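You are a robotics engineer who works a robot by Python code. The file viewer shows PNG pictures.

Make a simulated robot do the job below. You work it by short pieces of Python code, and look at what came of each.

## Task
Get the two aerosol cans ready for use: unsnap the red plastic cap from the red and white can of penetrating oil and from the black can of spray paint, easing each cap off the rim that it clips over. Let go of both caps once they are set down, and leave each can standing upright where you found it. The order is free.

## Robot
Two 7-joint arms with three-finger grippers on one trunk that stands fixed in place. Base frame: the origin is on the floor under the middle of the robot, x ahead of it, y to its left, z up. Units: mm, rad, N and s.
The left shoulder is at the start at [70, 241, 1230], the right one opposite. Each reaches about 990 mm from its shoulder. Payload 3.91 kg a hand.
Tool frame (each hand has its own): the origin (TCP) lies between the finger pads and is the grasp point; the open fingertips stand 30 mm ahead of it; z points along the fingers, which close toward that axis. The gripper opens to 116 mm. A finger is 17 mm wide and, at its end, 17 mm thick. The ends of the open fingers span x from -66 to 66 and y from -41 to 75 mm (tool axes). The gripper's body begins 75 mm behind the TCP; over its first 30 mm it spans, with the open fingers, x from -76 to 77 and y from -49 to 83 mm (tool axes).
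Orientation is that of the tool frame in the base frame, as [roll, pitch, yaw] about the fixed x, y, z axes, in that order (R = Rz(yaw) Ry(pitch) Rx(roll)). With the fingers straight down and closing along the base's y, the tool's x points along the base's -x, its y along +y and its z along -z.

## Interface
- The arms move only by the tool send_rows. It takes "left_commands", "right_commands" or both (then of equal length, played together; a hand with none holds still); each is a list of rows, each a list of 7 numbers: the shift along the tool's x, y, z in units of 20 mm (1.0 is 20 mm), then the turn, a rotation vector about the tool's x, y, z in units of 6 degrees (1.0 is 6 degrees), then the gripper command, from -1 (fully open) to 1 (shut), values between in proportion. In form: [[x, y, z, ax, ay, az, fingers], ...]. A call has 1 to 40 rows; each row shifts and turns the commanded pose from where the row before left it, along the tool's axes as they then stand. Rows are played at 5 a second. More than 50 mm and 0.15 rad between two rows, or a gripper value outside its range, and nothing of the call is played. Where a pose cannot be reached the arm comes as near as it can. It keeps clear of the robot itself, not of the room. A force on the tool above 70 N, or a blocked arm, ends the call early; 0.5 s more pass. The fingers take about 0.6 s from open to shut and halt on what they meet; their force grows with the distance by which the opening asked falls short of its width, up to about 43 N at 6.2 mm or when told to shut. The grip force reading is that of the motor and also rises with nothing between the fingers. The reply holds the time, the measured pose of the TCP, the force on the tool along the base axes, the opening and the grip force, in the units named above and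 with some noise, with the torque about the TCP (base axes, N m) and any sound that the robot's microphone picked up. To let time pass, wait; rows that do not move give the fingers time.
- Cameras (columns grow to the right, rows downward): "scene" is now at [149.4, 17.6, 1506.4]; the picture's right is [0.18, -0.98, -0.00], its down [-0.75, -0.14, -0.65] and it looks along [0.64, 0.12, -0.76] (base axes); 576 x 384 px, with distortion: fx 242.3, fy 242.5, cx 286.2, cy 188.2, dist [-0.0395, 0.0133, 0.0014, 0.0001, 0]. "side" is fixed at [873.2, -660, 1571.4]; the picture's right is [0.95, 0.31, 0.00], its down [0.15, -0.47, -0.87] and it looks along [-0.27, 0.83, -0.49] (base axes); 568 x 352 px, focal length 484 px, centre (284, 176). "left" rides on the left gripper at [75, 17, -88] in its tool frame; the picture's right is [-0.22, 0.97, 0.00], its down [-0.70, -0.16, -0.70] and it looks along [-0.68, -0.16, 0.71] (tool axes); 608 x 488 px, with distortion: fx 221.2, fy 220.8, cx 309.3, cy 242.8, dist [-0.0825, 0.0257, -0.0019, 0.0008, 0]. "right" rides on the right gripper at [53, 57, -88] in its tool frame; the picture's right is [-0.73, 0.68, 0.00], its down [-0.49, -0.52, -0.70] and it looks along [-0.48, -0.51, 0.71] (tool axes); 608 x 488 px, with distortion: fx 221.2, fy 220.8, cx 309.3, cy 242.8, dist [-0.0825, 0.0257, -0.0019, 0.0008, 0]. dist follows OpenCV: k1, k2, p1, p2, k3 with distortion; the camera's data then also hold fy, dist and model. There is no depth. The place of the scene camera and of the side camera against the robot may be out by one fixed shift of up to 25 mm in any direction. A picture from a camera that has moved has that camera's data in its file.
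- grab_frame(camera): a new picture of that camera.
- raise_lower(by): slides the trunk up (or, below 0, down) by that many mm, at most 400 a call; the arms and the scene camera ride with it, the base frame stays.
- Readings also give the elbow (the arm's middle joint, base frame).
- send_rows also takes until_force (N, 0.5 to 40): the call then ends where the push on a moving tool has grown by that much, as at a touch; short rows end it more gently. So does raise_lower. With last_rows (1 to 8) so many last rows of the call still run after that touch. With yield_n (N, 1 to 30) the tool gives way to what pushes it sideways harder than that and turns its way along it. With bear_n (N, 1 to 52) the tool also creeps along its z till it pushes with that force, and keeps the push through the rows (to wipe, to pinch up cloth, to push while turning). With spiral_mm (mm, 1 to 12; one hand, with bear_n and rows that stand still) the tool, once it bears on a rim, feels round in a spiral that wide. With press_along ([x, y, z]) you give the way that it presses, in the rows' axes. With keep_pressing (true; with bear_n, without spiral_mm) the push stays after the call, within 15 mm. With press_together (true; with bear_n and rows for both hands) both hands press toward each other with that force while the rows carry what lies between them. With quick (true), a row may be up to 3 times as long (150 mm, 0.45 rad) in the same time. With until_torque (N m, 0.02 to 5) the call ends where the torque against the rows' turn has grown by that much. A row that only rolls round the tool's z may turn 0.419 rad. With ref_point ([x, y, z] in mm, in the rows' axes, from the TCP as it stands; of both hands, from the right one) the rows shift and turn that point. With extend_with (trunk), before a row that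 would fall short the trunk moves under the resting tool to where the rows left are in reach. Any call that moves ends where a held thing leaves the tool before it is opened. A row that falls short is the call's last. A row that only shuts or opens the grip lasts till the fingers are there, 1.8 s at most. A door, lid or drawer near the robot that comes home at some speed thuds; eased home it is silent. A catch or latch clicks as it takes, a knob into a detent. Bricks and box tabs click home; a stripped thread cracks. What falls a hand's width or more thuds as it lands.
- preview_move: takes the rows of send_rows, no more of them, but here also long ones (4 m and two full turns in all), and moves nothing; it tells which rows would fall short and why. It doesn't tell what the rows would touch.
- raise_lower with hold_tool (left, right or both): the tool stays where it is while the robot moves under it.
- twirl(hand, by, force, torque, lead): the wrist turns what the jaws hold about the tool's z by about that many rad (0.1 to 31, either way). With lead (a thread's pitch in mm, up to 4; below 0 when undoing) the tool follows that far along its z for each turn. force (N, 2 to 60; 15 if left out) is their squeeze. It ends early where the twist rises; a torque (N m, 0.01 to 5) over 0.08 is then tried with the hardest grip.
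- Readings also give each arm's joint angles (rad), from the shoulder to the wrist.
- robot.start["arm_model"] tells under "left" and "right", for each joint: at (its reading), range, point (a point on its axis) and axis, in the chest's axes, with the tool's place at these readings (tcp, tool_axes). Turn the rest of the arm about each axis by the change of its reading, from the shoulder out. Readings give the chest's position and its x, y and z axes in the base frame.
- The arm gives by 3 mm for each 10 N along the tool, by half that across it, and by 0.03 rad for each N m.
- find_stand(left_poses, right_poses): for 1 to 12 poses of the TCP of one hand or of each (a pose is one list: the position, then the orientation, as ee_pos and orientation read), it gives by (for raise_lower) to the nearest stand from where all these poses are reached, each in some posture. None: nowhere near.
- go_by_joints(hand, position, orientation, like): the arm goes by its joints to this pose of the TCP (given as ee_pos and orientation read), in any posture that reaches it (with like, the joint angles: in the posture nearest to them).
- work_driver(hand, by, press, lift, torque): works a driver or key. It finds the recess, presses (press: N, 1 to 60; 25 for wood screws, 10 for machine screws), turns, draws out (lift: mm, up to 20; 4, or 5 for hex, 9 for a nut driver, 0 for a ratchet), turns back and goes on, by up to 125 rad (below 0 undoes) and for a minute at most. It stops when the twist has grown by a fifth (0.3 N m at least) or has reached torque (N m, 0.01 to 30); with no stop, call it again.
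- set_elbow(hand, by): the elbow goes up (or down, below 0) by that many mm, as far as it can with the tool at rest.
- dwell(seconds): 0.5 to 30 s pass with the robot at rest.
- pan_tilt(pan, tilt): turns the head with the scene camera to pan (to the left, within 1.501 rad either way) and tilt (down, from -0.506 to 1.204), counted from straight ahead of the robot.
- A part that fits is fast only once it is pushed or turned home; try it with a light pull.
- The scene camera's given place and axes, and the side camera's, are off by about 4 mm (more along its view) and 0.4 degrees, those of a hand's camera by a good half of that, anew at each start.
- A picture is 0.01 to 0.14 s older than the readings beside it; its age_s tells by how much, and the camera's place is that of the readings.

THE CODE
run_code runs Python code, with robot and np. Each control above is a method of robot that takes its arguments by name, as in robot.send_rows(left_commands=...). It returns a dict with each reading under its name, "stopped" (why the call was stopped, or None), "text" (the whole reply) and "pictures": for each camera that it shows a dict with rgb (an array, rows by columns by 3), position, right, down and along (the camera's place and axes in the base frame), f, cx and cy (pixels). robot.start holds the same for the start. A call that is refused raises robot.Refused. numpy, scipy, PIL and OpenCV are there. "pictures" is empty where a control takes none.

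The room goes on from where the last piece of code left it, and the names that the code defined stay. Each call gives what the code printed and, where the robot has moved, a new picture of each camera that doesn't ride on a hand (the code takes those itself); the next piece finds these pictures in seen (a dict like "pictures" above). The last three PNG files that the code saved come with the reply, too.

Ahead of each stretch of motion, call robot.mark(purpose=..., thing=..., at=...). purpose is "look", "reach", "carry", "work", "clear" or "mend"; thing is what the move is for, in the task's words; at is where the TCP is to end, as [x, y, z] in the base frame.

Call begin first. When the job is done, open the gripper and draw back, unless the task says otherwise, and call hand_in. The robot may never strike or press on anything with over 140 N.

Request:
begin()

```text
The code runs in /workdir/runs/start0.
time: 0.0
left_ee_pos: [627.8, 336.0, 1267.8]
left_orientation: [-3.141, 0.0, 3.141]
left_wrist_force: [0.3, -1.0, 0.3]
left_moment: [-0.04, -0.04, 0.01]
left_gripper_width: 116.2
left_grip_force: 0.1
left_joint angles: [2.683, 0.55, 0.426, 1.421, -0.108, -1.777, 0.827]
left_elbow: [240.9, 423.4, 1503.4]
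right_ee_pos: [636.6, -315.6, 1348.5]
right_orientation: [-3.14, -0.002, 3.141]
right_wrist_force: [-0.5, -0.3, 0.4]
right_moment: [-0.02, 0.0, -0.02]
right_gripper_width: 115.9
right_grip_force: 0.1
right_joint angles: [2.735, 0.271, 0.187, 1.203, 2.21, 1.902, 2.601]
right_elbow: [241.6, -333.3, 1546.4]
trunk travel left (down, up): [-767.0, 73.0]
chest position: [5.2, 1.8, 1229.6]
chest axes: [[1.0, -0.0002, -0.004], [0.0002, 1.0, -0.0003], [0.004, 0.0003, 1.0]]
head pan, tilt: [0.183, 0.86]
at 0 s; pictures: scene, side
```

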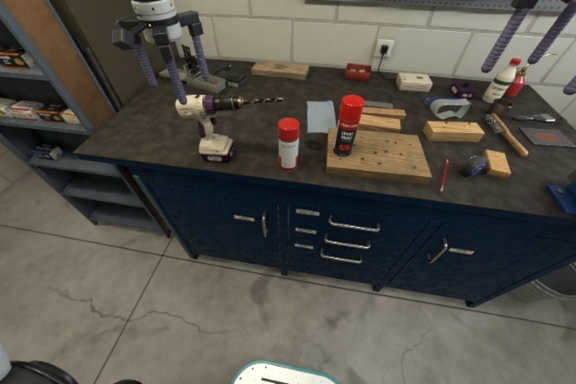

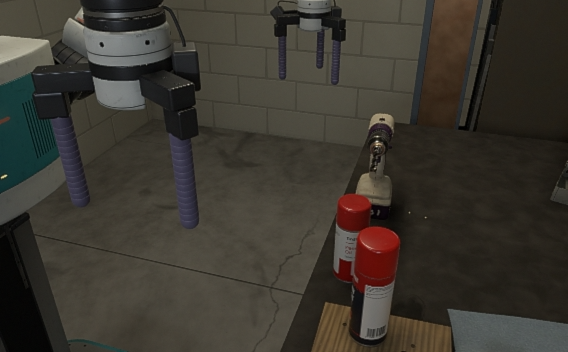

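```python
from PIL import Image
import cv2, json
S=robot.start
print(S.keys())
for k,v in S['pictures'].items():
    print(k,{a:b for a,b in v.items() if a!='rgb'})
print(S['arm_model'])
def save(p,name,box=None,sc=3):
    im=Image.fromarray(np.asarray(p['rgb']).astype(np.uint8))
    if box: im=im.crop(box)
    im=im.resize((int(im.width*sc),int(im.height*sc)),Image.BICUBIC); im.save(name)
save(S['pictures']['scene'],'a.png',(240,70,440,200),7)
save(S['pictures']['side'],'b.png',(290,170,470,352),6)
L=robot.grab_frame(camera='left');Rr=robot.grab_frame(camera='right')
print(L.keys())
im=np.hstack([L['pictures']['left']['rgb'],Rr['pictures']['right']['rgb']])
Image.fromarray(im).resize((1824,732),Image.BICUBIC).save('c.png')
```

```text
dict_keys(['stopped', 'text', 'time', 'left_ee_pos', 'left_orientation', 'left_wrist_force', 'left_moment', 'left_gripper_width', 'left_grip_force', 'left_joint angles', 'left_elbow', 'right_ee_pos', 'right_orientation', 'right_wrist_force', 'right_moment', 'right_gripper_width', 'right_grip_force', 'right_joint angles', 'right_elbow', 'trunk travel left (down, up)', 'chest position', 'chest axes', 'head pan, tilt', 'pictures', 'arm_model'])
scene {'position': array([ 149.4,   17.6, 1506.4]), 'right': array([ 1.813e-01, -9.834e-01, -4.000e-04]), 'down': array([-0.748 , -0.1376, -0.6492]), 'along': array([ 0.6384,  0.118 , -0.7606]), 'f': 242.3, 'cx': 286.2, 'cy': 188.2, 'fy': 242.5, 'dist': array([-0.0395,  0.0133,  0.0014,  0.0001,  0.    ]), 'model': 'radial', 'age_s': 0.021}
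right {'position': array([ 584.1, -257.5, 1436.1]), 'right': array([ 0.7323,  0.6811, -0.0012]), 'down': array([ 0.4873, -0.5227,  0.6995]), 'along': array([ 0.4758, -0.5127, -0.7147]), 'f': 221.2, 'cx': 309.3, 'cy': 242.8, 'fy': 220.8, 'dist': array([-0.0825,  0.0257, -0.0019,  0.0008,  0.    ]), 'model': 'radial', 'age_s': 0.02}
left {'position': array([ 551.9,  355.6, 1355.6]), 'right': array([2.214e-01, 9.752e-01, 1.000e-04]), 'down': array([ 0.6964, -0.1582,  0.7   ]), 'along': array([ 0.6827, -0.1549, -0.7141]), 'f': 221.2, 'cx': 309.3, 'cy': 242.8, 'fy': 220.8, 'dist': array([-0.0825,  0.0257, -0.0019,  0.0008,  0.    ]), 'model': 'radial', 'age_s': 0.028}
side {'position': array([ 873.2, -660. , 1571.4]), 'right': array([0.9508, 0.3097, 0.    ]), 'down': array([ 0.153 , -0.4698, -0.8694]), 'along': array([-0.2693,  0.8267, -0.4941]), 'f': 483.6, 'cx': 284.0, 'cy': 176.0, 'age_s': 0.057}
{'left': {'at': [2.6824, 0.5496, 0.42603, 1.42, -0.10838, -1.77675, 0.82694], 'range': [[-1.15192, 2.96706], [-0.40143, 2.56563], [-2.56563, 2.56563], [0.03491, 2.51327], [-2.86234, 2.86234], [-2.86234, 2.86234], [-3.00197, 3.00197]], 'point': [[65.1, 164.7, 0.7], [65.1, 240.6, 0.7], [106.7, 298.6, 85.8], [233.5, 422.4, 277.5], [360.7, 407.3, 292.0], [614.9, 335.7, 268.4], [615.4, 335.7, 213.4]], 'axis': [[0.0, -1.0, -0.0003], [-0.8982, -0.0001, 0.4397], [-0.3749, -0.5221, -0.766], [0.162, 0.7767, -0.6087], [-0.9588, 0.2699, 0.0891], [-0.6409, -0.5869, 0.4947], [-0.0082, -0.0004, 1.0]], 'slides': [False, False, False, False, False, False, False], 'tcp': [616.7, 335.8, 43.4], 'tool_axes': [[-1.0, -0.0006, -0.0082], [-0.0006, 1.0, 0.0004], [0.0082, 0.0004, -1.0]]}, 'right': {'at': [2.73423, 0.26983, 0.18692, 1.20306, 2.21028, 1.90258, 2.60141], 'range': [[-1.15192, 2.96706], [-0.40143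, 2.56563], [-2.56563, 2.56563], [0.03491, 2.51327], [-2.86234, 2.86234], [-2.86234, 2.86234], [-3.00197, 3.00197]], 'point': [[65.1, -165.4, 0.6], [65.1, -241.4, 0.6], [107.1, -271.0, 99.0], [235.1, -334.3, 317.6], [360.2, -335.6, 348.6], [624.7, -316.7, 349.0], [625.1, -316.7, 294.0]], 'axis': [[0.0, -1.0, -0.0003], [0.9198, 0.0001, -0.3925], [0.3783, -0.2668, 0.8864], [-0.0681, 0.9469, 0.3141], [0.9975, 0.0713, 0.0013], [0.449, 0.7428, -0.4967], [0.0071, 0.0004, -1.0]], 'slides': [False, False, False, False, False, False, False], 'tcp': [626.3, -316.6, 124.0], 'tool_axes': [[-1.0, 0.0001, -0.0071], [0.0001, 1.0, 0.0004], [0.0071, 0.0004, -1.0]]}}
dict_keys(['stopped', 'text', 'taken', 'pictures'])
at 0 s; pictures: a.png, b.png, c.png
```

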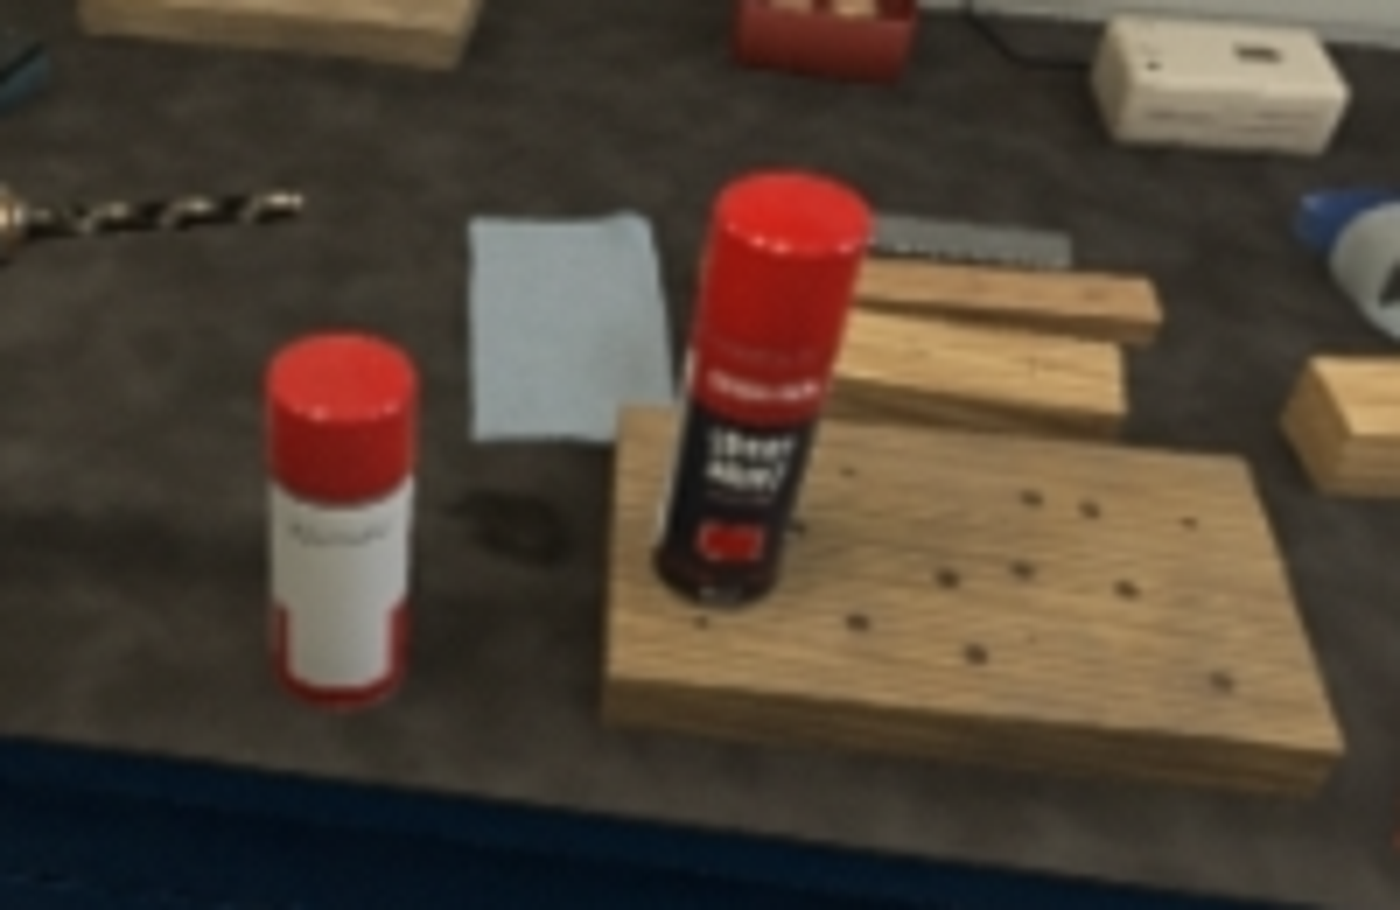

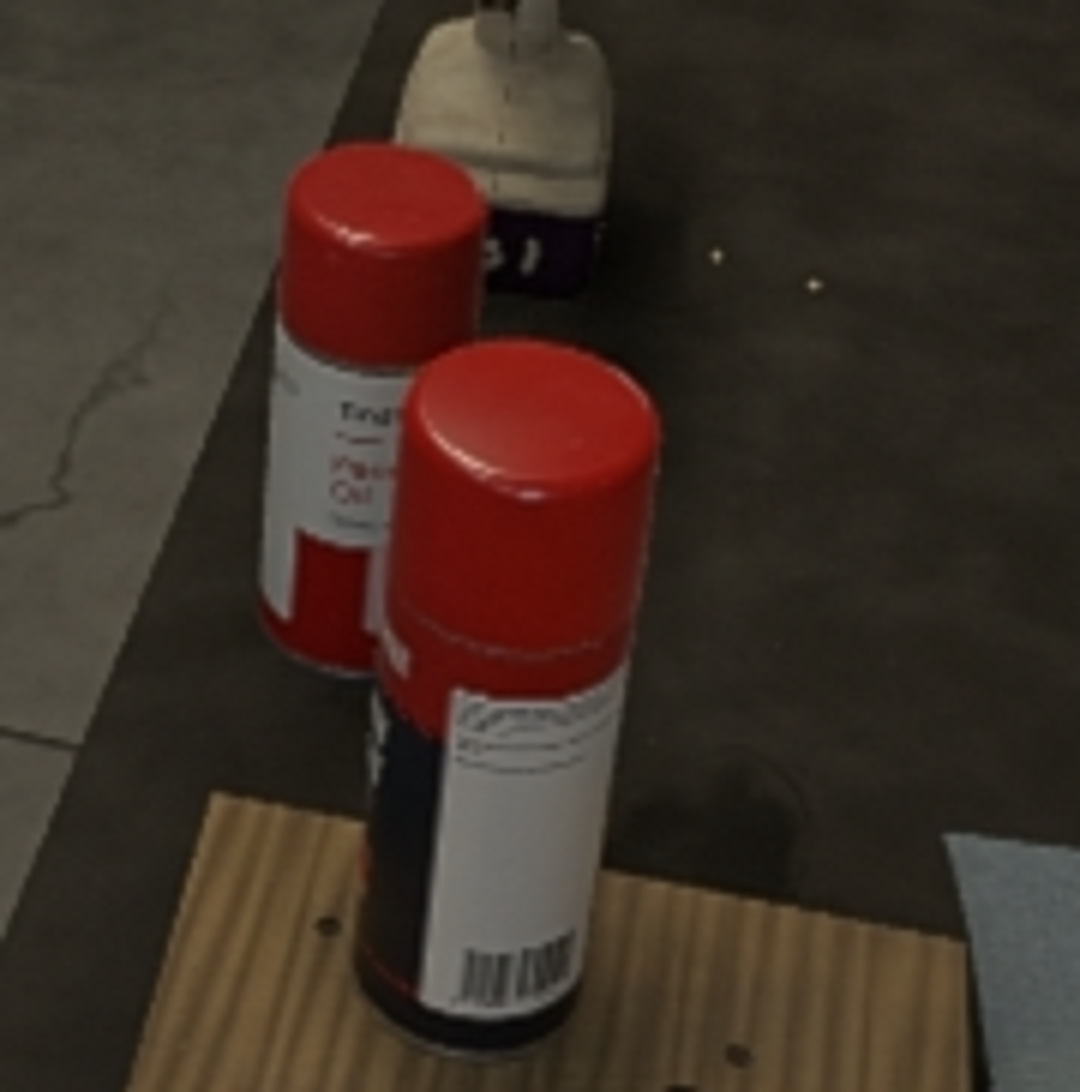

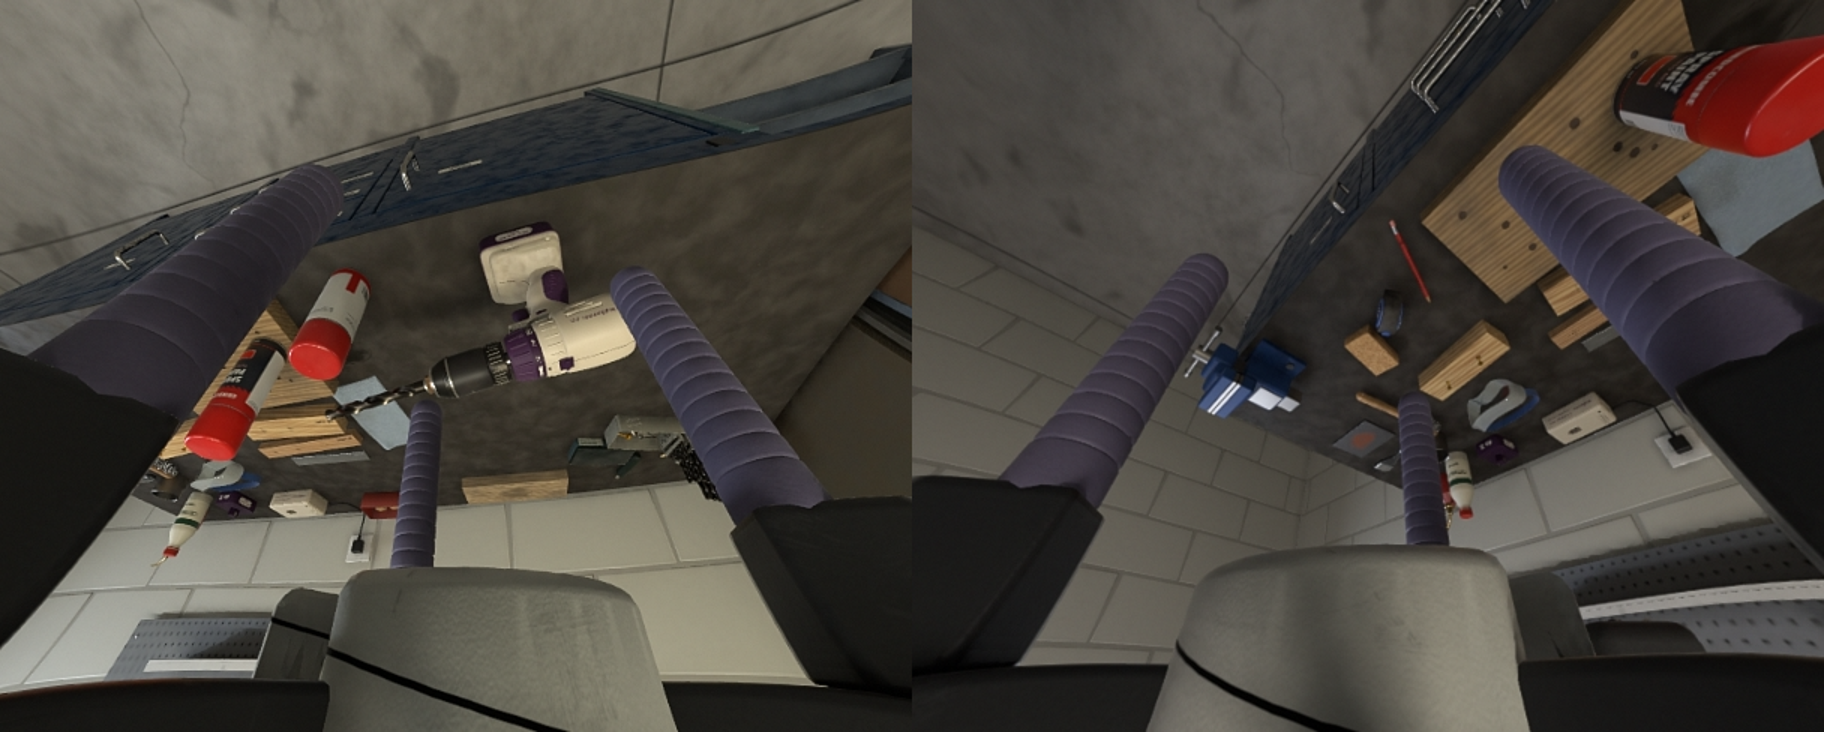

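```python
P0=dict(S['pictures']); P0['left']=L['pictures']['left']; P0['right']=Rr['pictures']['right']
def KD(p):
    K=np.array([[p['f'],0,p['cx']],[0,p.get('fy',p['f']),p['cy']],[0,0,1.]])
    return K,np.array(p.get('dist',np.zeros(5)),float)
def RC(p): return np.array([p['right'],p['down'],p['along']],float)
def ray(p,uv):
    K,D=KD(p)
    n=cv2.undistortPointsIter(np.array([[uv]],float),K,D,None,None,(3,100,1e-9))[0,0]
    d=RC(p).T@np.array([n[0],n[1],1]); return np.array(p['position'],float),d/np.linalg.norm(d)
def proj(p,X):
    X=np.atleast_2d(np.array(X,float)); K,D=KD(p)
    c=(X-p['position'])@RC(p).T
    return cv2.projectPoints(c,np.zeros(3),np.zeros(3),K,D)[0][:,0]
def tri(obs):
    A=np.zeros((3,3));b=np.zeros(3)
    for p,uv in obs:
        o,d=ray(p,uv);M=np.eye(3)-np.outer(d,d);A+=M;b+=M@o
    X=np.linalg.solve(A,b)
    return X.round(1),[round(float(np.linalg.norm(np.cross(X-ray(p,uv)[0],ray(p,uv)[1]))),1) for p,uv in obs]
def onz(p,uv,z):
    o,d=ray(p,uv);return (o+d*(z-o[2])/d[2]).round(1)
sc=lambda u,v:(240+u/7-.5,70+v/7-.5)
sd=lambda u,v:(290+u/6-.5,170+v/6-.5)
lf=lambda u,v:(u/1.5-.5,v/1.5-.5)
rt=lambda u,v:((u-912)/1.5-.5,v/1.5-.5)
print('oil top',tri([(P0['scene'],sc(341,374)),(P0['side'],sd(387,195))]),tri([(P0['scene'],sc(341,374)),(P0['left'],lf(314,360))]),tri([(P0['side'],sd(387,195)),(P0['left'],lf(314,360))]))
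print('paint top',tri([(P0['scene'],sc(793,211)),(P0['side'],sd(533,415))]),tri([(P0['scene'],sc(793,211)),(P0['left'],lf(209,446))]),tri([(P0['side'],sd(533,415)),(P0['left'],lf(209,446))]))
print('drill tip',tri([(P0['scene'],sc(302,200)),(P0['left'],lf(326,414))]))
print('board FL',tri([(P0['scene'],sc(606,678)),(P0['side'],sd(213,795))]))
print('board BL',tri([(P0['scene'],sc(620,408)),(P0['side'],sd(966,941))]))
print('board FR',tri([(P0['scene'],sc(1343,750)),(P0['right'],rt(1422,221))]))
print('board BR',tri([(P0['scene'],sc(1244,457)),(P0['right'],rt(1507,302))]))
save(P0['left'],'a.png',(100,150,300,330),6)
save(P0['right'],'b.png',(400,0,608,180),6)
save(P0['scene'],'c.png',(130,40,460,230),5)
```

```text
oil top (array([ 761.4,  122.3, 1076.4]), [4.6, 4.6]) (array([ 769.2,  125.2, 1077.3]), [1.4, 1.4]) (array([ 764.9,  122. , 1075.5]), [6.4, 6.4])
paint top (array([ 828.8,  -58.4, 1134.7]), [4.6, 4.6]) (array([ 837.6,  -56.5, 1133.6]), [0.7, 0.7]) (array([ 831.2,  -56.3, 1131.8]), [5.5, 5.5])
drill tip (array([ 795.2,  147.3, 1141.7]), [0.4, 0.4])
board FL (array([743.5, -10.6, 935.4]), [3.9, 3.9])
board BL (array([962.7,  -1.5, 935.8]), [3.0, 3.0])
board FR (array([ 759.8, -349.1,  939.5]), [0.3, 0.3])
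board BR (array([ 974.2, -338.5,  944.7]), [0.8, 0.8])
at 0 s; pictures: a.png, b.png, c.png
```

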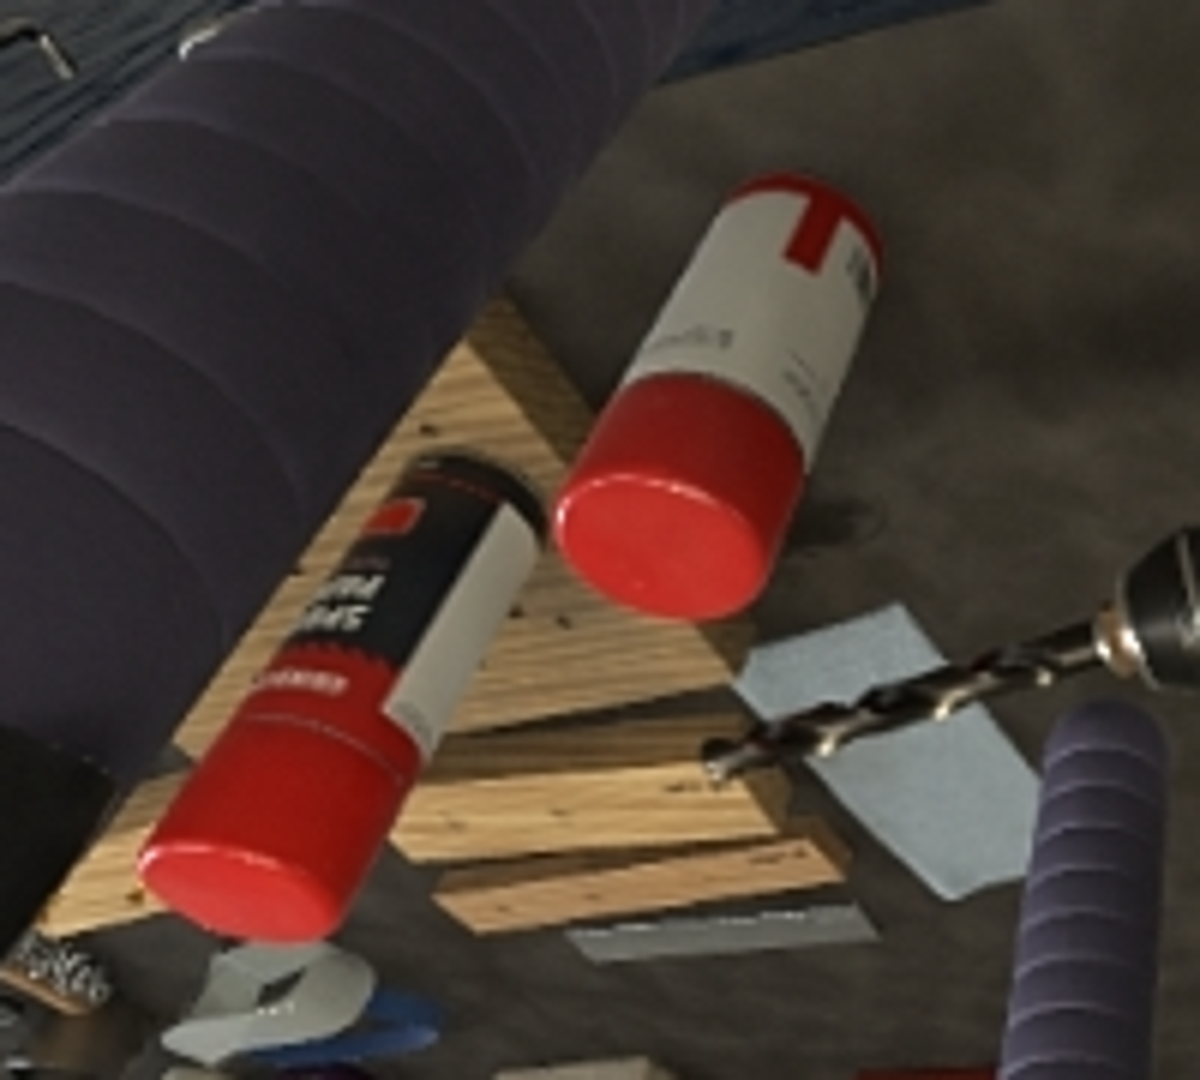

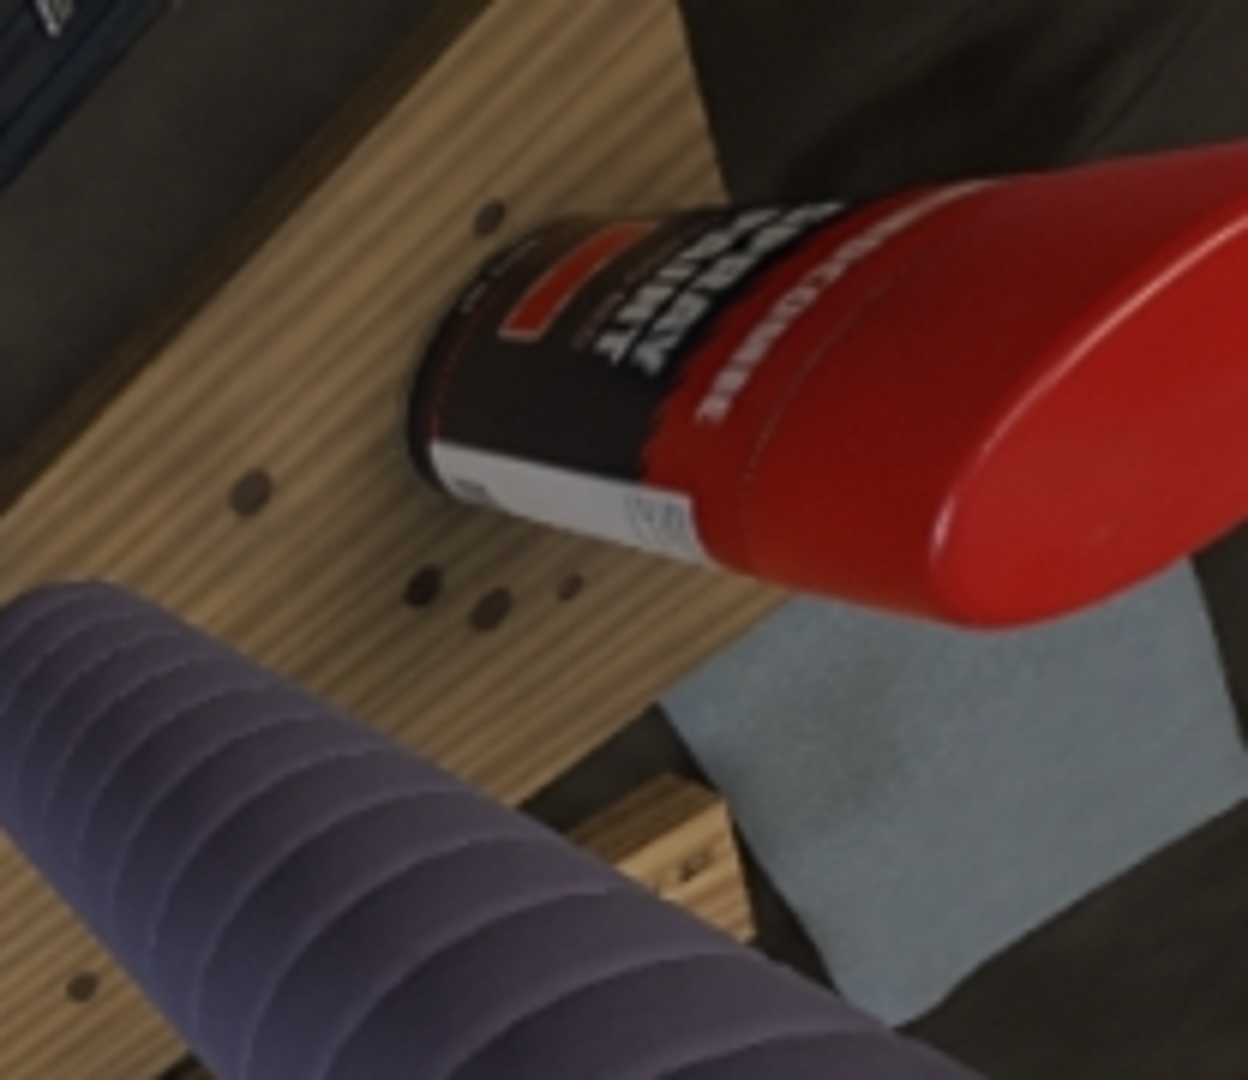

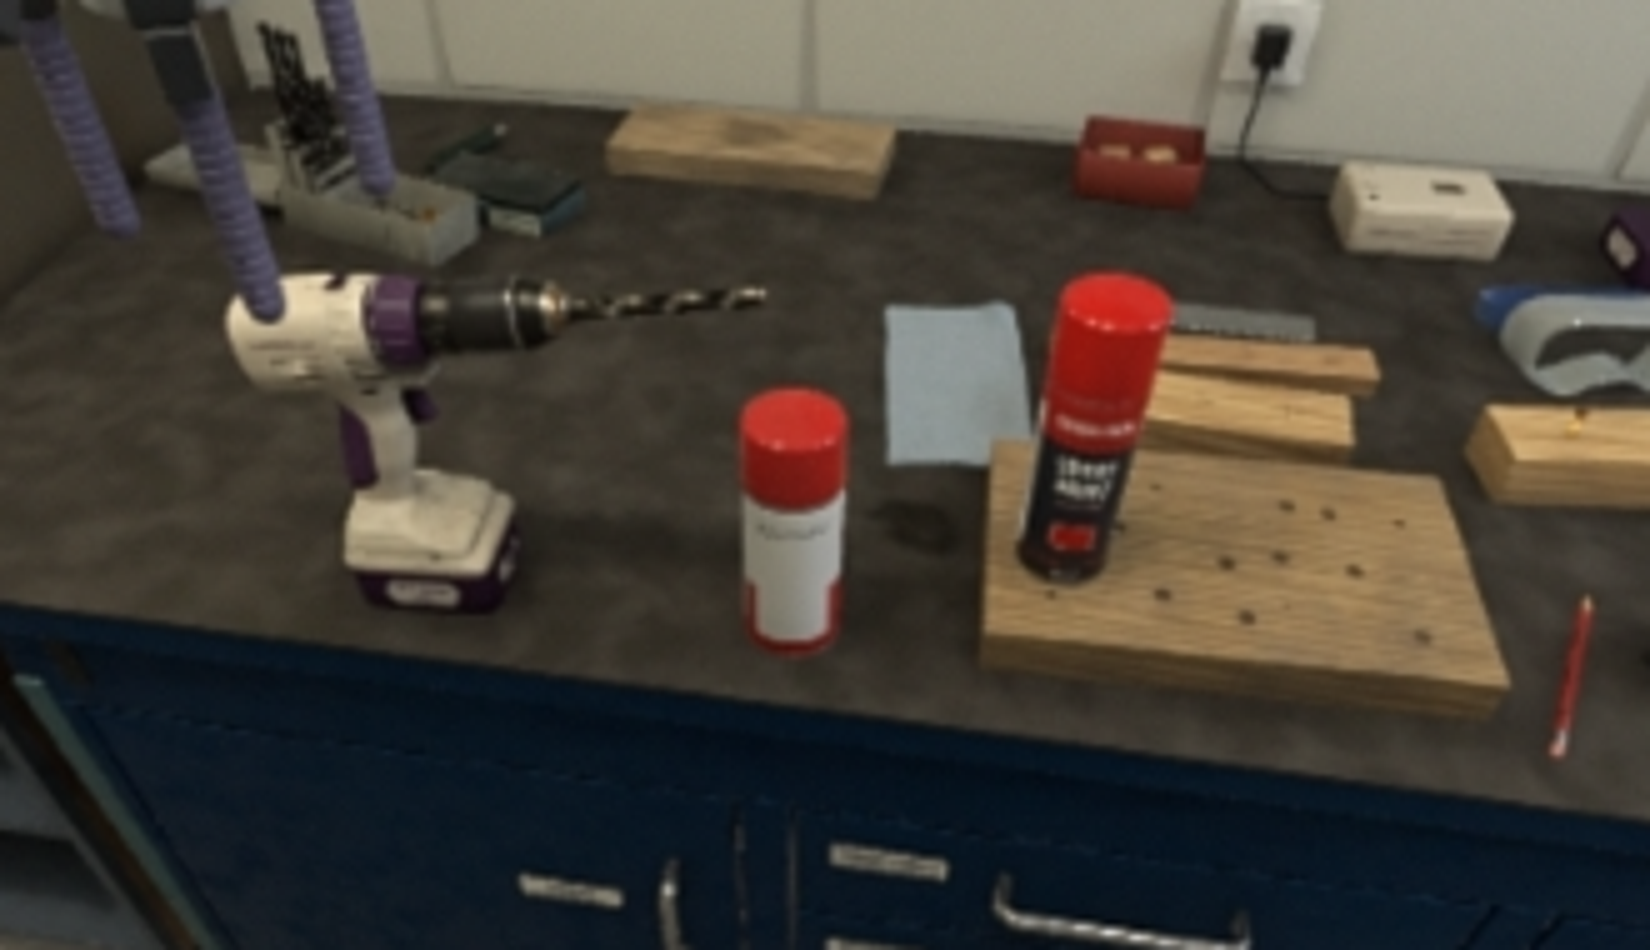

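```python
def avg(cam,n=6):
    ps=[robot.grab_frame(camera=cam)['pictures'][cam] for i in range(n)]
    p=dict(ps[-1]); p['rgb']=np.mean([np.asarray(q['rgb'],float) for q in ps],0)
    for k in ('position','right','down','along'): p[k]=np.mean([q[k] for q in ps],0)
    return p
P0={c:avg(c) for c in ('scene','side','left','right')}
def gam(p,g=0.6):
    q=dict(p);q['rgb']=255*(np.asarray(p['rgb'],float)/255)**g;return q
def ortho(p,z,xr=(600,1400),yr=(-800,600),s=1.0):
    xs=np.arange(xr[1],xr[0],-1/s);ys=np.arange(yr[1],yr[0],-1/s)
    X,Y=np.meshgrid(xs,ys,indexing='ij')
    uv=proj(p,np.c_[X.ravel(),Y.ravel(),np.full(X.size,z)]).reshape(*X.shape,2).astype(np.float32)
    im=cv2.remap(np.asarray(p['rgb']).astype(np.uint8),uv[...,0],uv[...,1],cv2.INTER_CUBIC)
    for x in range(xr[0],xr[1],100):
        r=int((xr[1]-x)*s);cv2.line(im,(0,r),(im.shape[1],r),(0,255,0),1);cv2.putText(im,str(x),(2,r-2),0,.5,(255,255,0))
    for y in range(yr[0],yr[1],100):
        c=int((yr[1]-y)*s);cv2.line(im,(c,0),(c,im.shape[0]),(0,255,0),1);cv2.putText(im,str(y),(c+2,14),0,.5,(255,255,0))
    return im
Image.fromarray(ortho(gam(P0['scene']),900)).save('a.png')
save(gam(P0['side']),'b.png',None,3)
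save(gam(P0['scene']),'c.png',None,3)
```

```text
at 0 s; pictures: a.png, b.png, c.png
```

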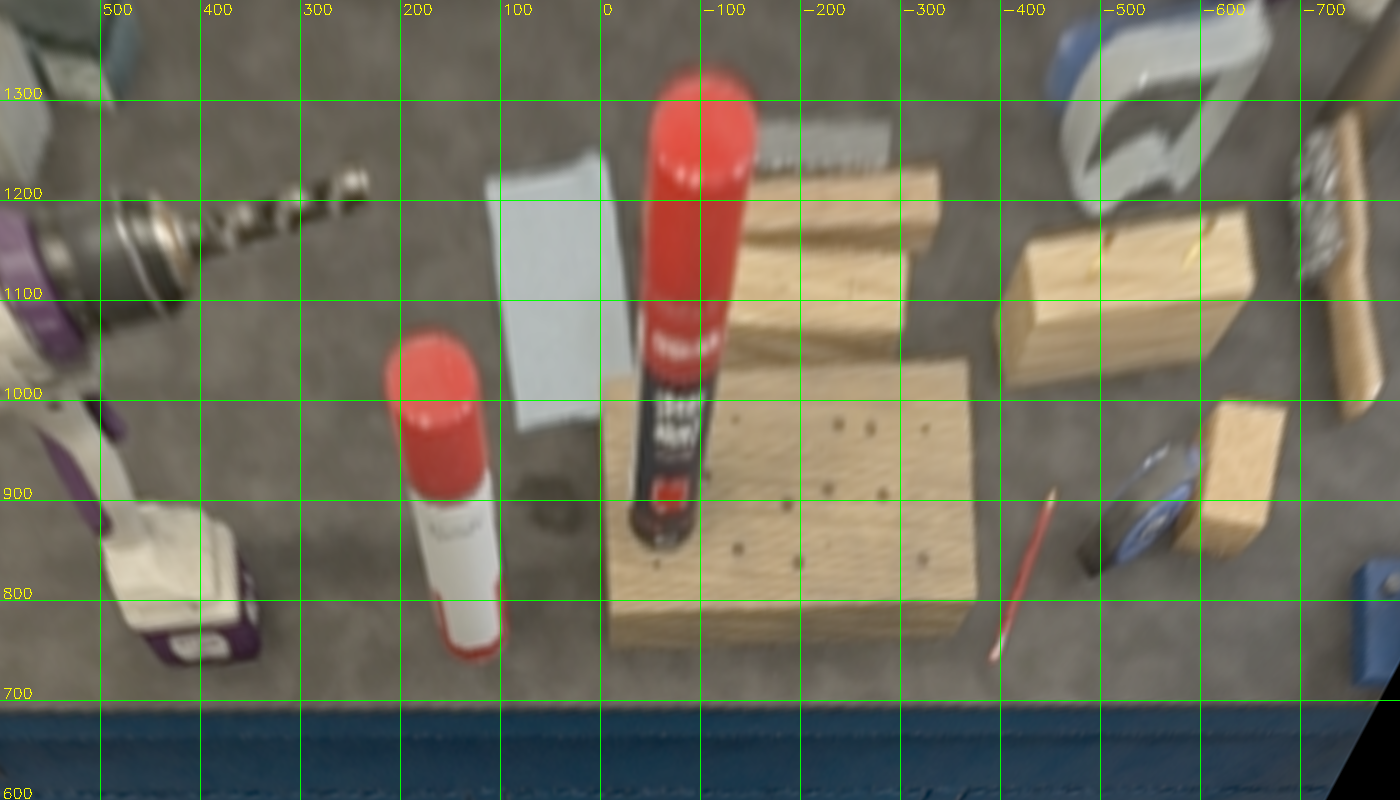

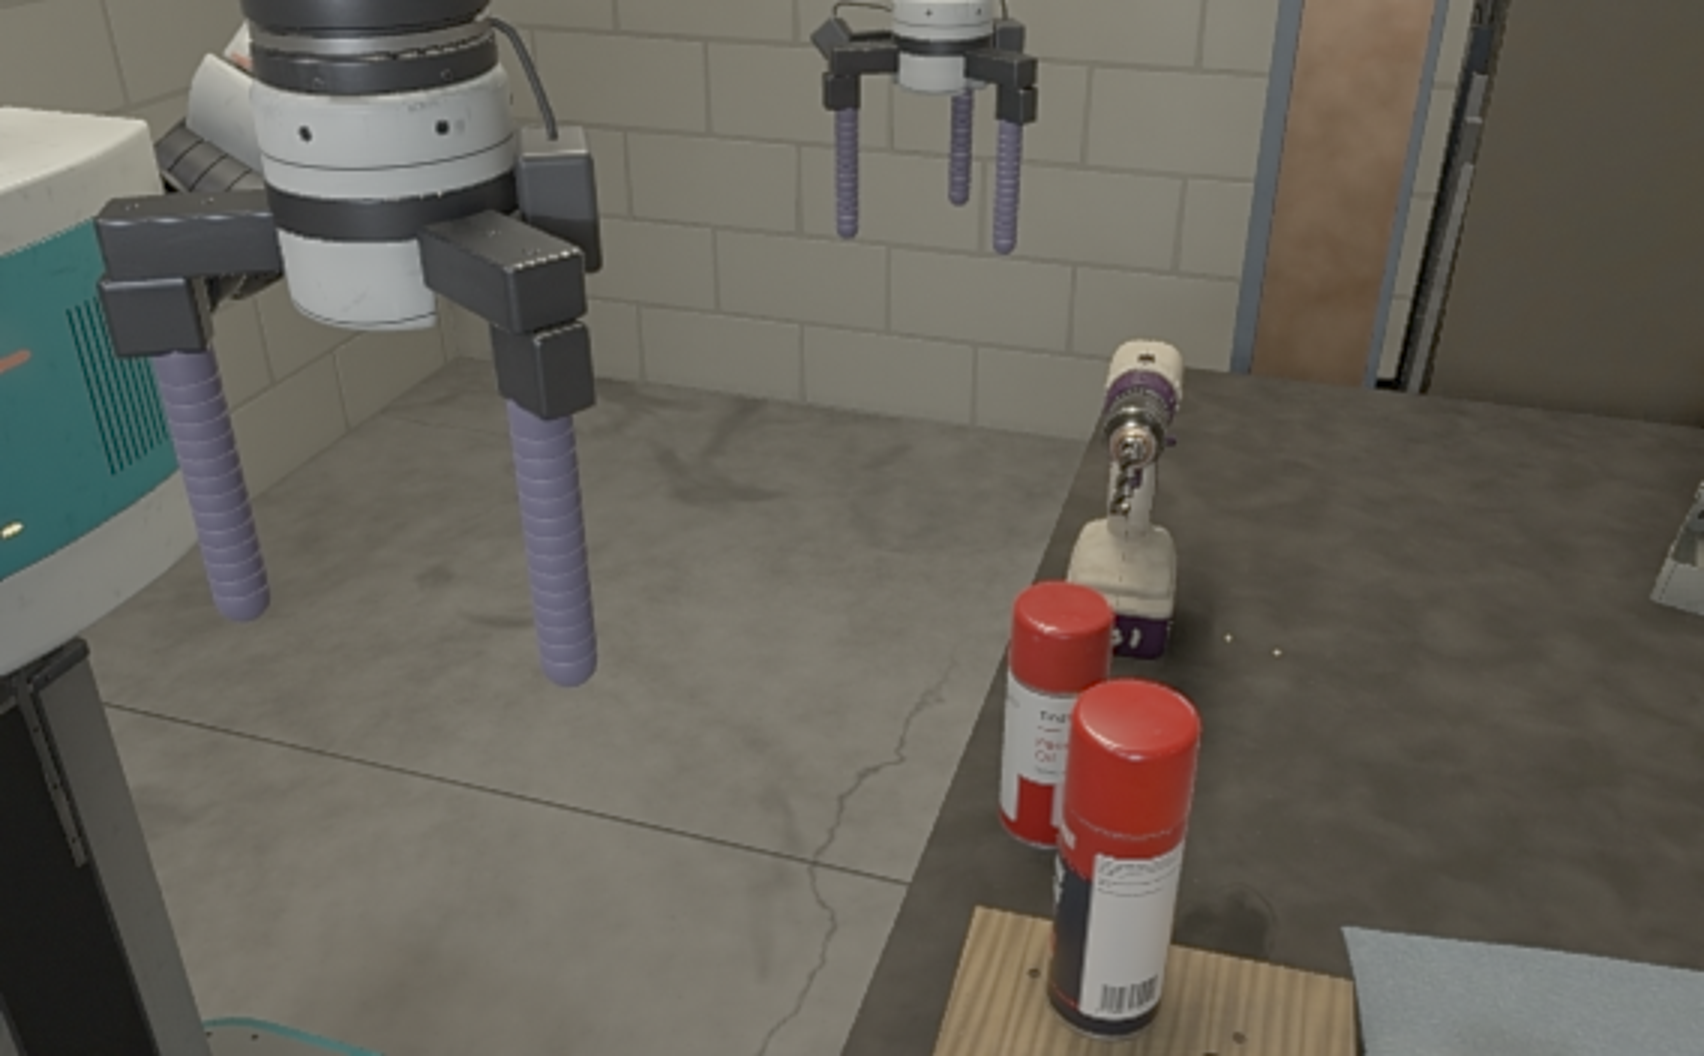

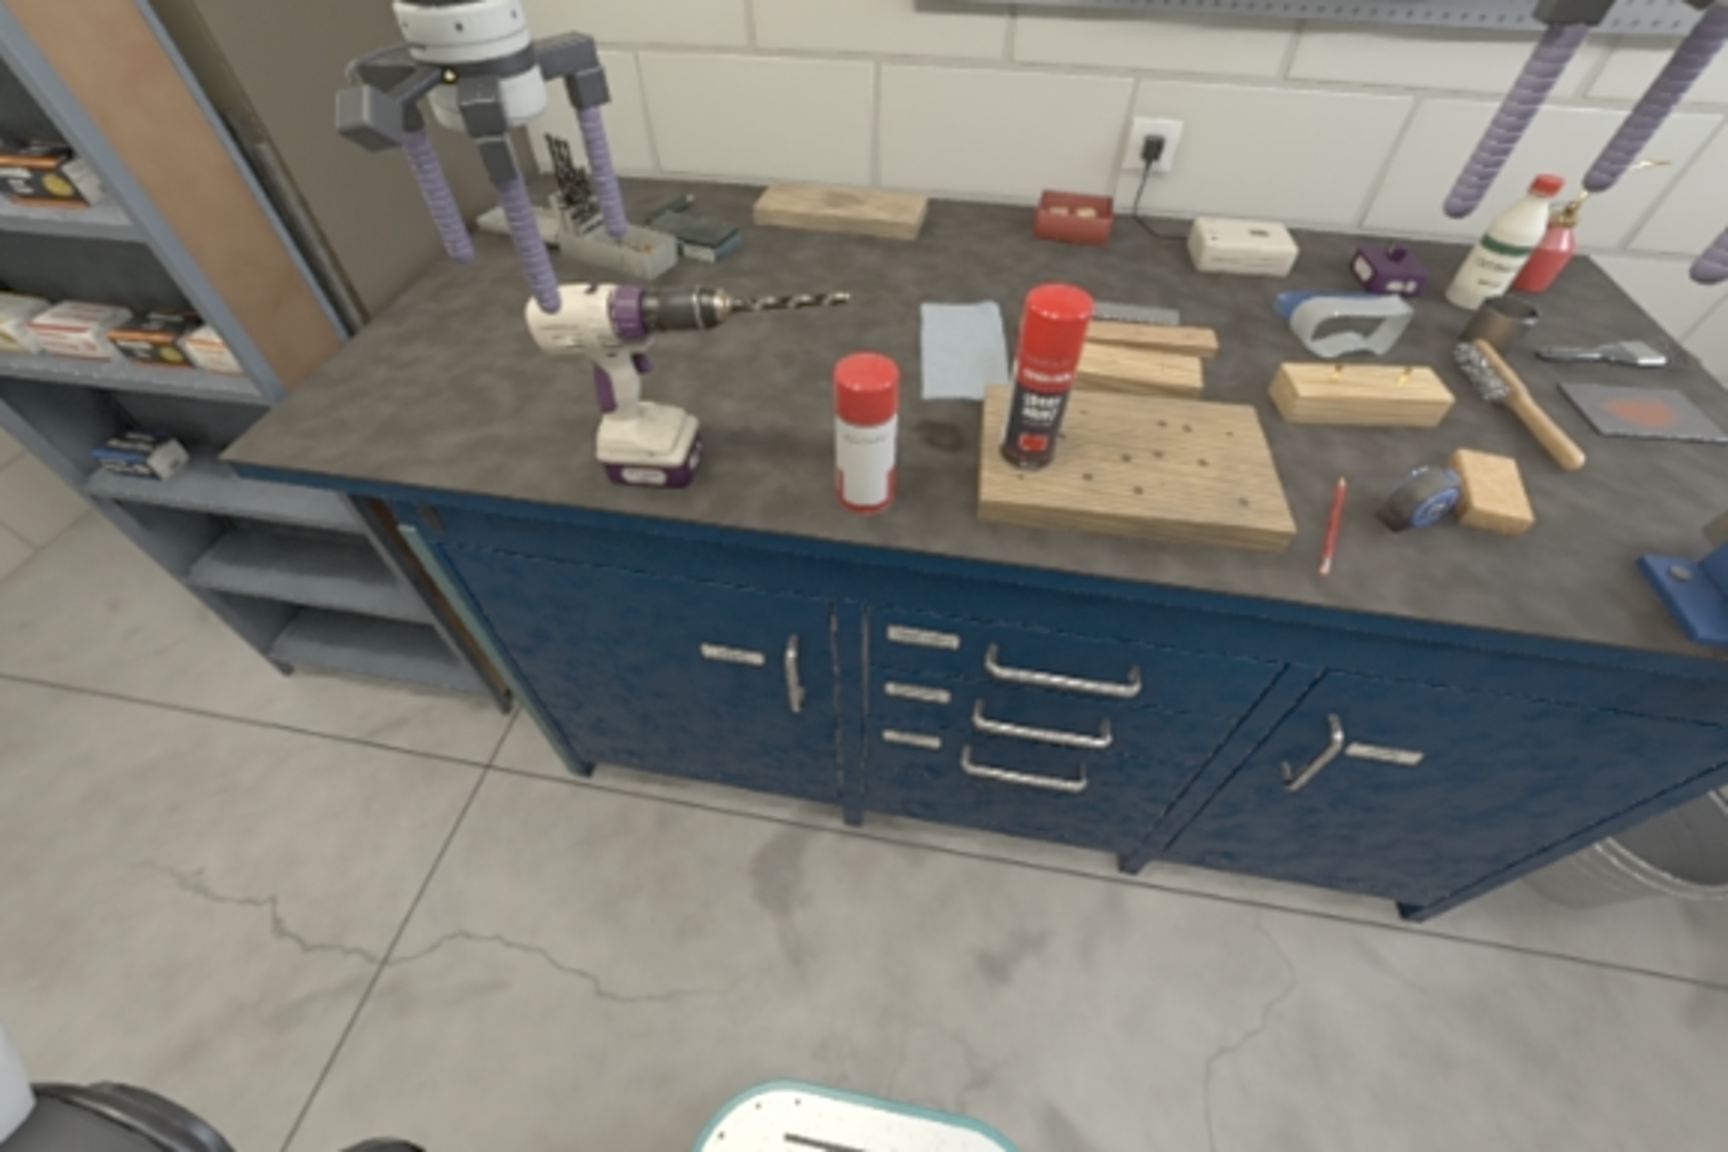

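```python
from scipy.spatial.transform import Rotation as Rot, Slerp
from scipy.optimize import least_squares
def pose(r,h): return np.array(r[h+'_ee_pos'],float),Rot.from_euler('xyz',r[h+'_orientation']).as_matrix()
t3=lambda u,v:(u/3-.5,v/3-.5)
l6=lambda u,v:(100+u/6-.5,150+v/6-.5)
r6=lambda u,v:(400+u/6-.5,v/6-.5)
F={'a':np.array([0,66.5,21.5]),'b':np.array([57.6,-33.25,21.5]),'c':np.array([-57.6,-33.25,21.5])}
def fw(h,k):
    p,R=pose(S,h);return p+R@F[k]
known=[('side',t3(243,595),fw('right','b')),('side',t3(569,659),fw('right','c')),('side',t3(847,228),fw('left','b')),('side',t3(1004,243),fw('left','c')),('side',t3(959,196),fw('left','a')),
('scene',t3(461,251),fw('left','a')),('scene',t3(549,299),fw('left','b')),('scene',t3(616,228),fw('left','c')),('scene',t3(1459,203),fw('right','a')),('scene',t3(1598,180),fw('right','c')),('scene',t3(1708,267),fw('right','b'))]
for c,uv,X in known: print(c,(proj(P0[c],X)[0]-uv).round(1))
feats={'tip':{'scene':sc(302,200),'left':l6(704,762),'side':t3(1118,510)},
'FL':{'scene':sc(606,678),'side':sd(213,795),'left':l6(467,338)},
'BL':{'scene':sc(620,408),'side':sd(966,941)},
'FR':{'scene':sc(1343,750),'right':rt(1422,221)},
'BR':{'scene':sc(1244,457),'right':rt(1507,302)},
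'h1':{'scene':sc(702,622),'side':sd(328,924),'left':l6(430,429),'right':r6(490,218)},
'h2':{'scene':sc(857,622),'right':r6(251,492),'left':l6(294,573)},
'h3':{'scene':sc(848,471),'right':r6(570,586)},
'h4':{'side':sd(738,1054),'left':l6(563,621)},
'c1':{'scene':sc(473,440),'side':sd(944,833),'left':l6(900,602)},
'oil':{'scene':sc(341,374),'side':sd(387,195),'left':l6(660,546)},
'paint':{'scene':sc(793,211),'side':sd(533,415),'left':l6(240,893)},
'pencil':{'scene':t3(1324,573),'right':rt(1392,221)},
'pencil2':{'scene':t3(1342,477),'right':rt(1430,302)},
'plug':{'scene':t3(1154,146),'right':rt(1681,441),'left':lf(357,546)},
}
del feats['h3']
cams=['scene','side','left','right']
def adj(p,d):
    q=dict(p);R=Rot.from_rotvec(d[3:]).as_matrix()
    q['position']=p['position']+d[:3]
    for k in('right','down','along'):q[k]=R@p[k]
    return q
X0=[tri([(P0[c],uv) for c,uv in f.items()])[0] for f in feats.values()]
def mk(x):
    return {c:adj(P0[c],x[3+6*i:9+6*i]+(np.r_[x[:3],0,0,0] if i<2 else 0)) for i,c in enumerate(cams)}
def res(x):
    Q=mk(x);r=list(x[:3]/12)
    for i,c in enumerate(cams):
        s=1 if i<2 else .55
        r+=list(x[3+6*i:6+6*i]/(3*s))+list(x[6+6*i:9+6*i]/(0.005*s))
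    for c,uv,X in known: r+=list((proj(Q[c],X)[0]-uv)/0.8)
    for j,f in enumerate(feats.values()):
        for c,uv in f.items(): r+=list((proj(Q[c],x[27+3*j:30+3*j])[0]-uv)/0.5)
    return np.array(r)
o=least_squares(res,np.r_[np.zeros(27),np.ravel(X0)],loss='soft_l1',x_scale='jac')
Q0=mk(o.x);xb=o.x
np.set_printoptions(suppress=True,linewidth=160,precision=3)
print(o.x[:3]);print(o.x[3:27].reshape(4,6))
for j,(k,f) in enumerate(feats.items()): print(k,o.x[27+3*j:30+3*j].round(1),[(c,(proj(Q0[c],o.x[27+3*j:30+3*j])[0]-uv).round(1)) for c,uv in f.items()])
for c,uv,X in known: print(c,(proj(Q0[c],X)[0]-uv).round(1))
```

```text
side [9.5 0.5]
side [11.   1.1]
side [ 6.9 -0.1]
side [7.3 0.2]
side [6.7 0. ]
scene [6.5 0.1]
scene [6.  0.4]
scene [ 5.  -0.4]
scene [-0.9  1.6]
scene [-1.3  0.9]
scene [-2.1  1.3]
[10.473 -4.057 -1.273]
[[ 0.806 -2.017 -3.285  0.001  0.002 -0.001]
 [-0.286  1.632  3.043 -0.     0.001 -0.006]
 [-2.303 -0.341  0.652 -0.     0.002 -0.004]
 [ 0.283 -1.001  1.039 -0.001 -0.005 -0.001]]
tip [ 799.4  140.  1138. ] [('scene', array([-0.1,  0.3])), ('left', array([-0.1,  0.1])), ('side', array([ 0.1, -0.1]))]
FL [755.8 -12.8 933. ] [('scene', array([-0.4, -0.4])), ('side', array([0.9, 0.1])), ('left', array([-1.4, -2.9]))]
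BL [974.7  -4.9 933.2] [('scene', array([-0.2, -0.5])), ('side', array([-0.1,  0.1]))]
FR [ 763.1 -351.2  939.4] [('scene', array([-0.1, -0.1])), ('right', array([-0.1,  0. ]))]
BR [ 981.5 -342.4  940.6] [('scene', array([-0.1, -0.1])), ('right', array([-0.1, -0. ]))]
h1 [798.6 -56.7 936.1] [('scene', array([-0.2, -0. ])), ('side', array([-0.,  0.])), ('left', array([-0. ,  0.1])), ('right', array([-0.,  0.]))]
h2 [ 809.6 -133.2  941.5] [('scene', array([ 0.6, -0.5])), ('right', array([0.1, 0.1])), ('left', array([  0.1, -14. ]))]
h4 [915.5 -69.1 936.2] [('side', array([-0.,  0.])), ('left', array([0. , 0.1]))]
c1 [972.1  73.9 900.3] [('scene', array([ 0.3, -0. ])), ('side', array([-0., -0.])), ('left', array([ 0.1, -0. ]))]
oil [ 773.3  118.9 1073.7] [('scene', array([-0.1,  0.2])), ('side', array([-0.1,  0.1])), ('left', array([0. , 0.3]))]
paint [ 839.7  -62.5 1132.4] [('scene', array([0.1, 0.1])), ('side', array([-0.1, -0. ])), ('left', array([0.2, 0.2]))]
pencil [ 740.  -390.4  906. ] [('scene', array([-0.3, -0.2])), ('right', array([-0.3,  0.1]))]
pencil2 [ 900.2 -447.9  909. ] [('scene', array([0.4, 0.2])), ('right', array([ 0.4, -0.1]))]
plug [1589.8 -244.8 1024.8] [('scene', array([-0.3,  0.9])), ('right', array([0. , 0.3])), ('left', array([-0.1,  0.2]))]
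side [ 0. -0.]
side [-0.  -0.4]
side [ 0.1 -0.1]
side [0.1 0. ]
side [-0.  -0.1]
scene [ 0.5 -0. ]
scene [0.1 0.6]
scene [ 0.2 -0.8]
scene [-0.5  0.4]
scene [ 0.2 -0.5]
scene [0.7 0.5]
at 0 s; pictures: none, as the robot has not moved
```

```python
def circ(c,r,z,n=90):
    a=np.linspace(0,2*np.pi,n);return np.c_[c[0]+r*np.cos(a),c[1]+r*np.sin(a),np.full(n,z)]
def over(p,curves,box=None,H=900,pad=8,g=.7):
    uvs=[proj(p,c) for c in curves]
    if box is None:
        al=np.vstack(uvs);box=(int(al[:,0].min()-pad),int(al[:,1].min()-pad),int(al[:,0].max()+pad),int(al[:,1].max()+pad))
    s=H/(box[3]-box[1])
    im=Image.fromarray(gam(p,g)['rgb'].astype(np.uint8)).crop(box);W=int(round(im.width*s));sx=W/im.width
    im=np.array(im.resize((W,H),Image.BICUBIC))
    for uv in uvs:
        for u,v in uv: cv2.circle(im,(int((u+.5-box[0])*sx),int((v+.5-box[1])*s)),1,(0,255,255),-1)
    return im
def cyl(c): return [circ(c['c'],c['r'],c['z0']),circ(c['c'],c['r'],c['z1']),circ(c['c'],c['r']-1,c['z2']-3)]
oil=dict(c=(773.3,118.9),r=32.5,z0=900,z1=1020,z2=1074)
pnt=dict(c=(839.7,-62.5),r=32.5,z0=936,z1=1072,z2=1132)
Image.fromarray(np.hstack([over(Q0[c],cyl(oil)) for c in ('scene','side','left')])).save('a.png')
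Image.fromarray(np.hstack([over(Q0[c],cyl(pnt)) for c in ('scene','side','left')])).save('b.png')
Image.fromarray(over(Q0['right'],cyl(pnt),H=700)).save('c.png')
```

```text
at 0 s; pictures: a.png, b.png, c.png
```

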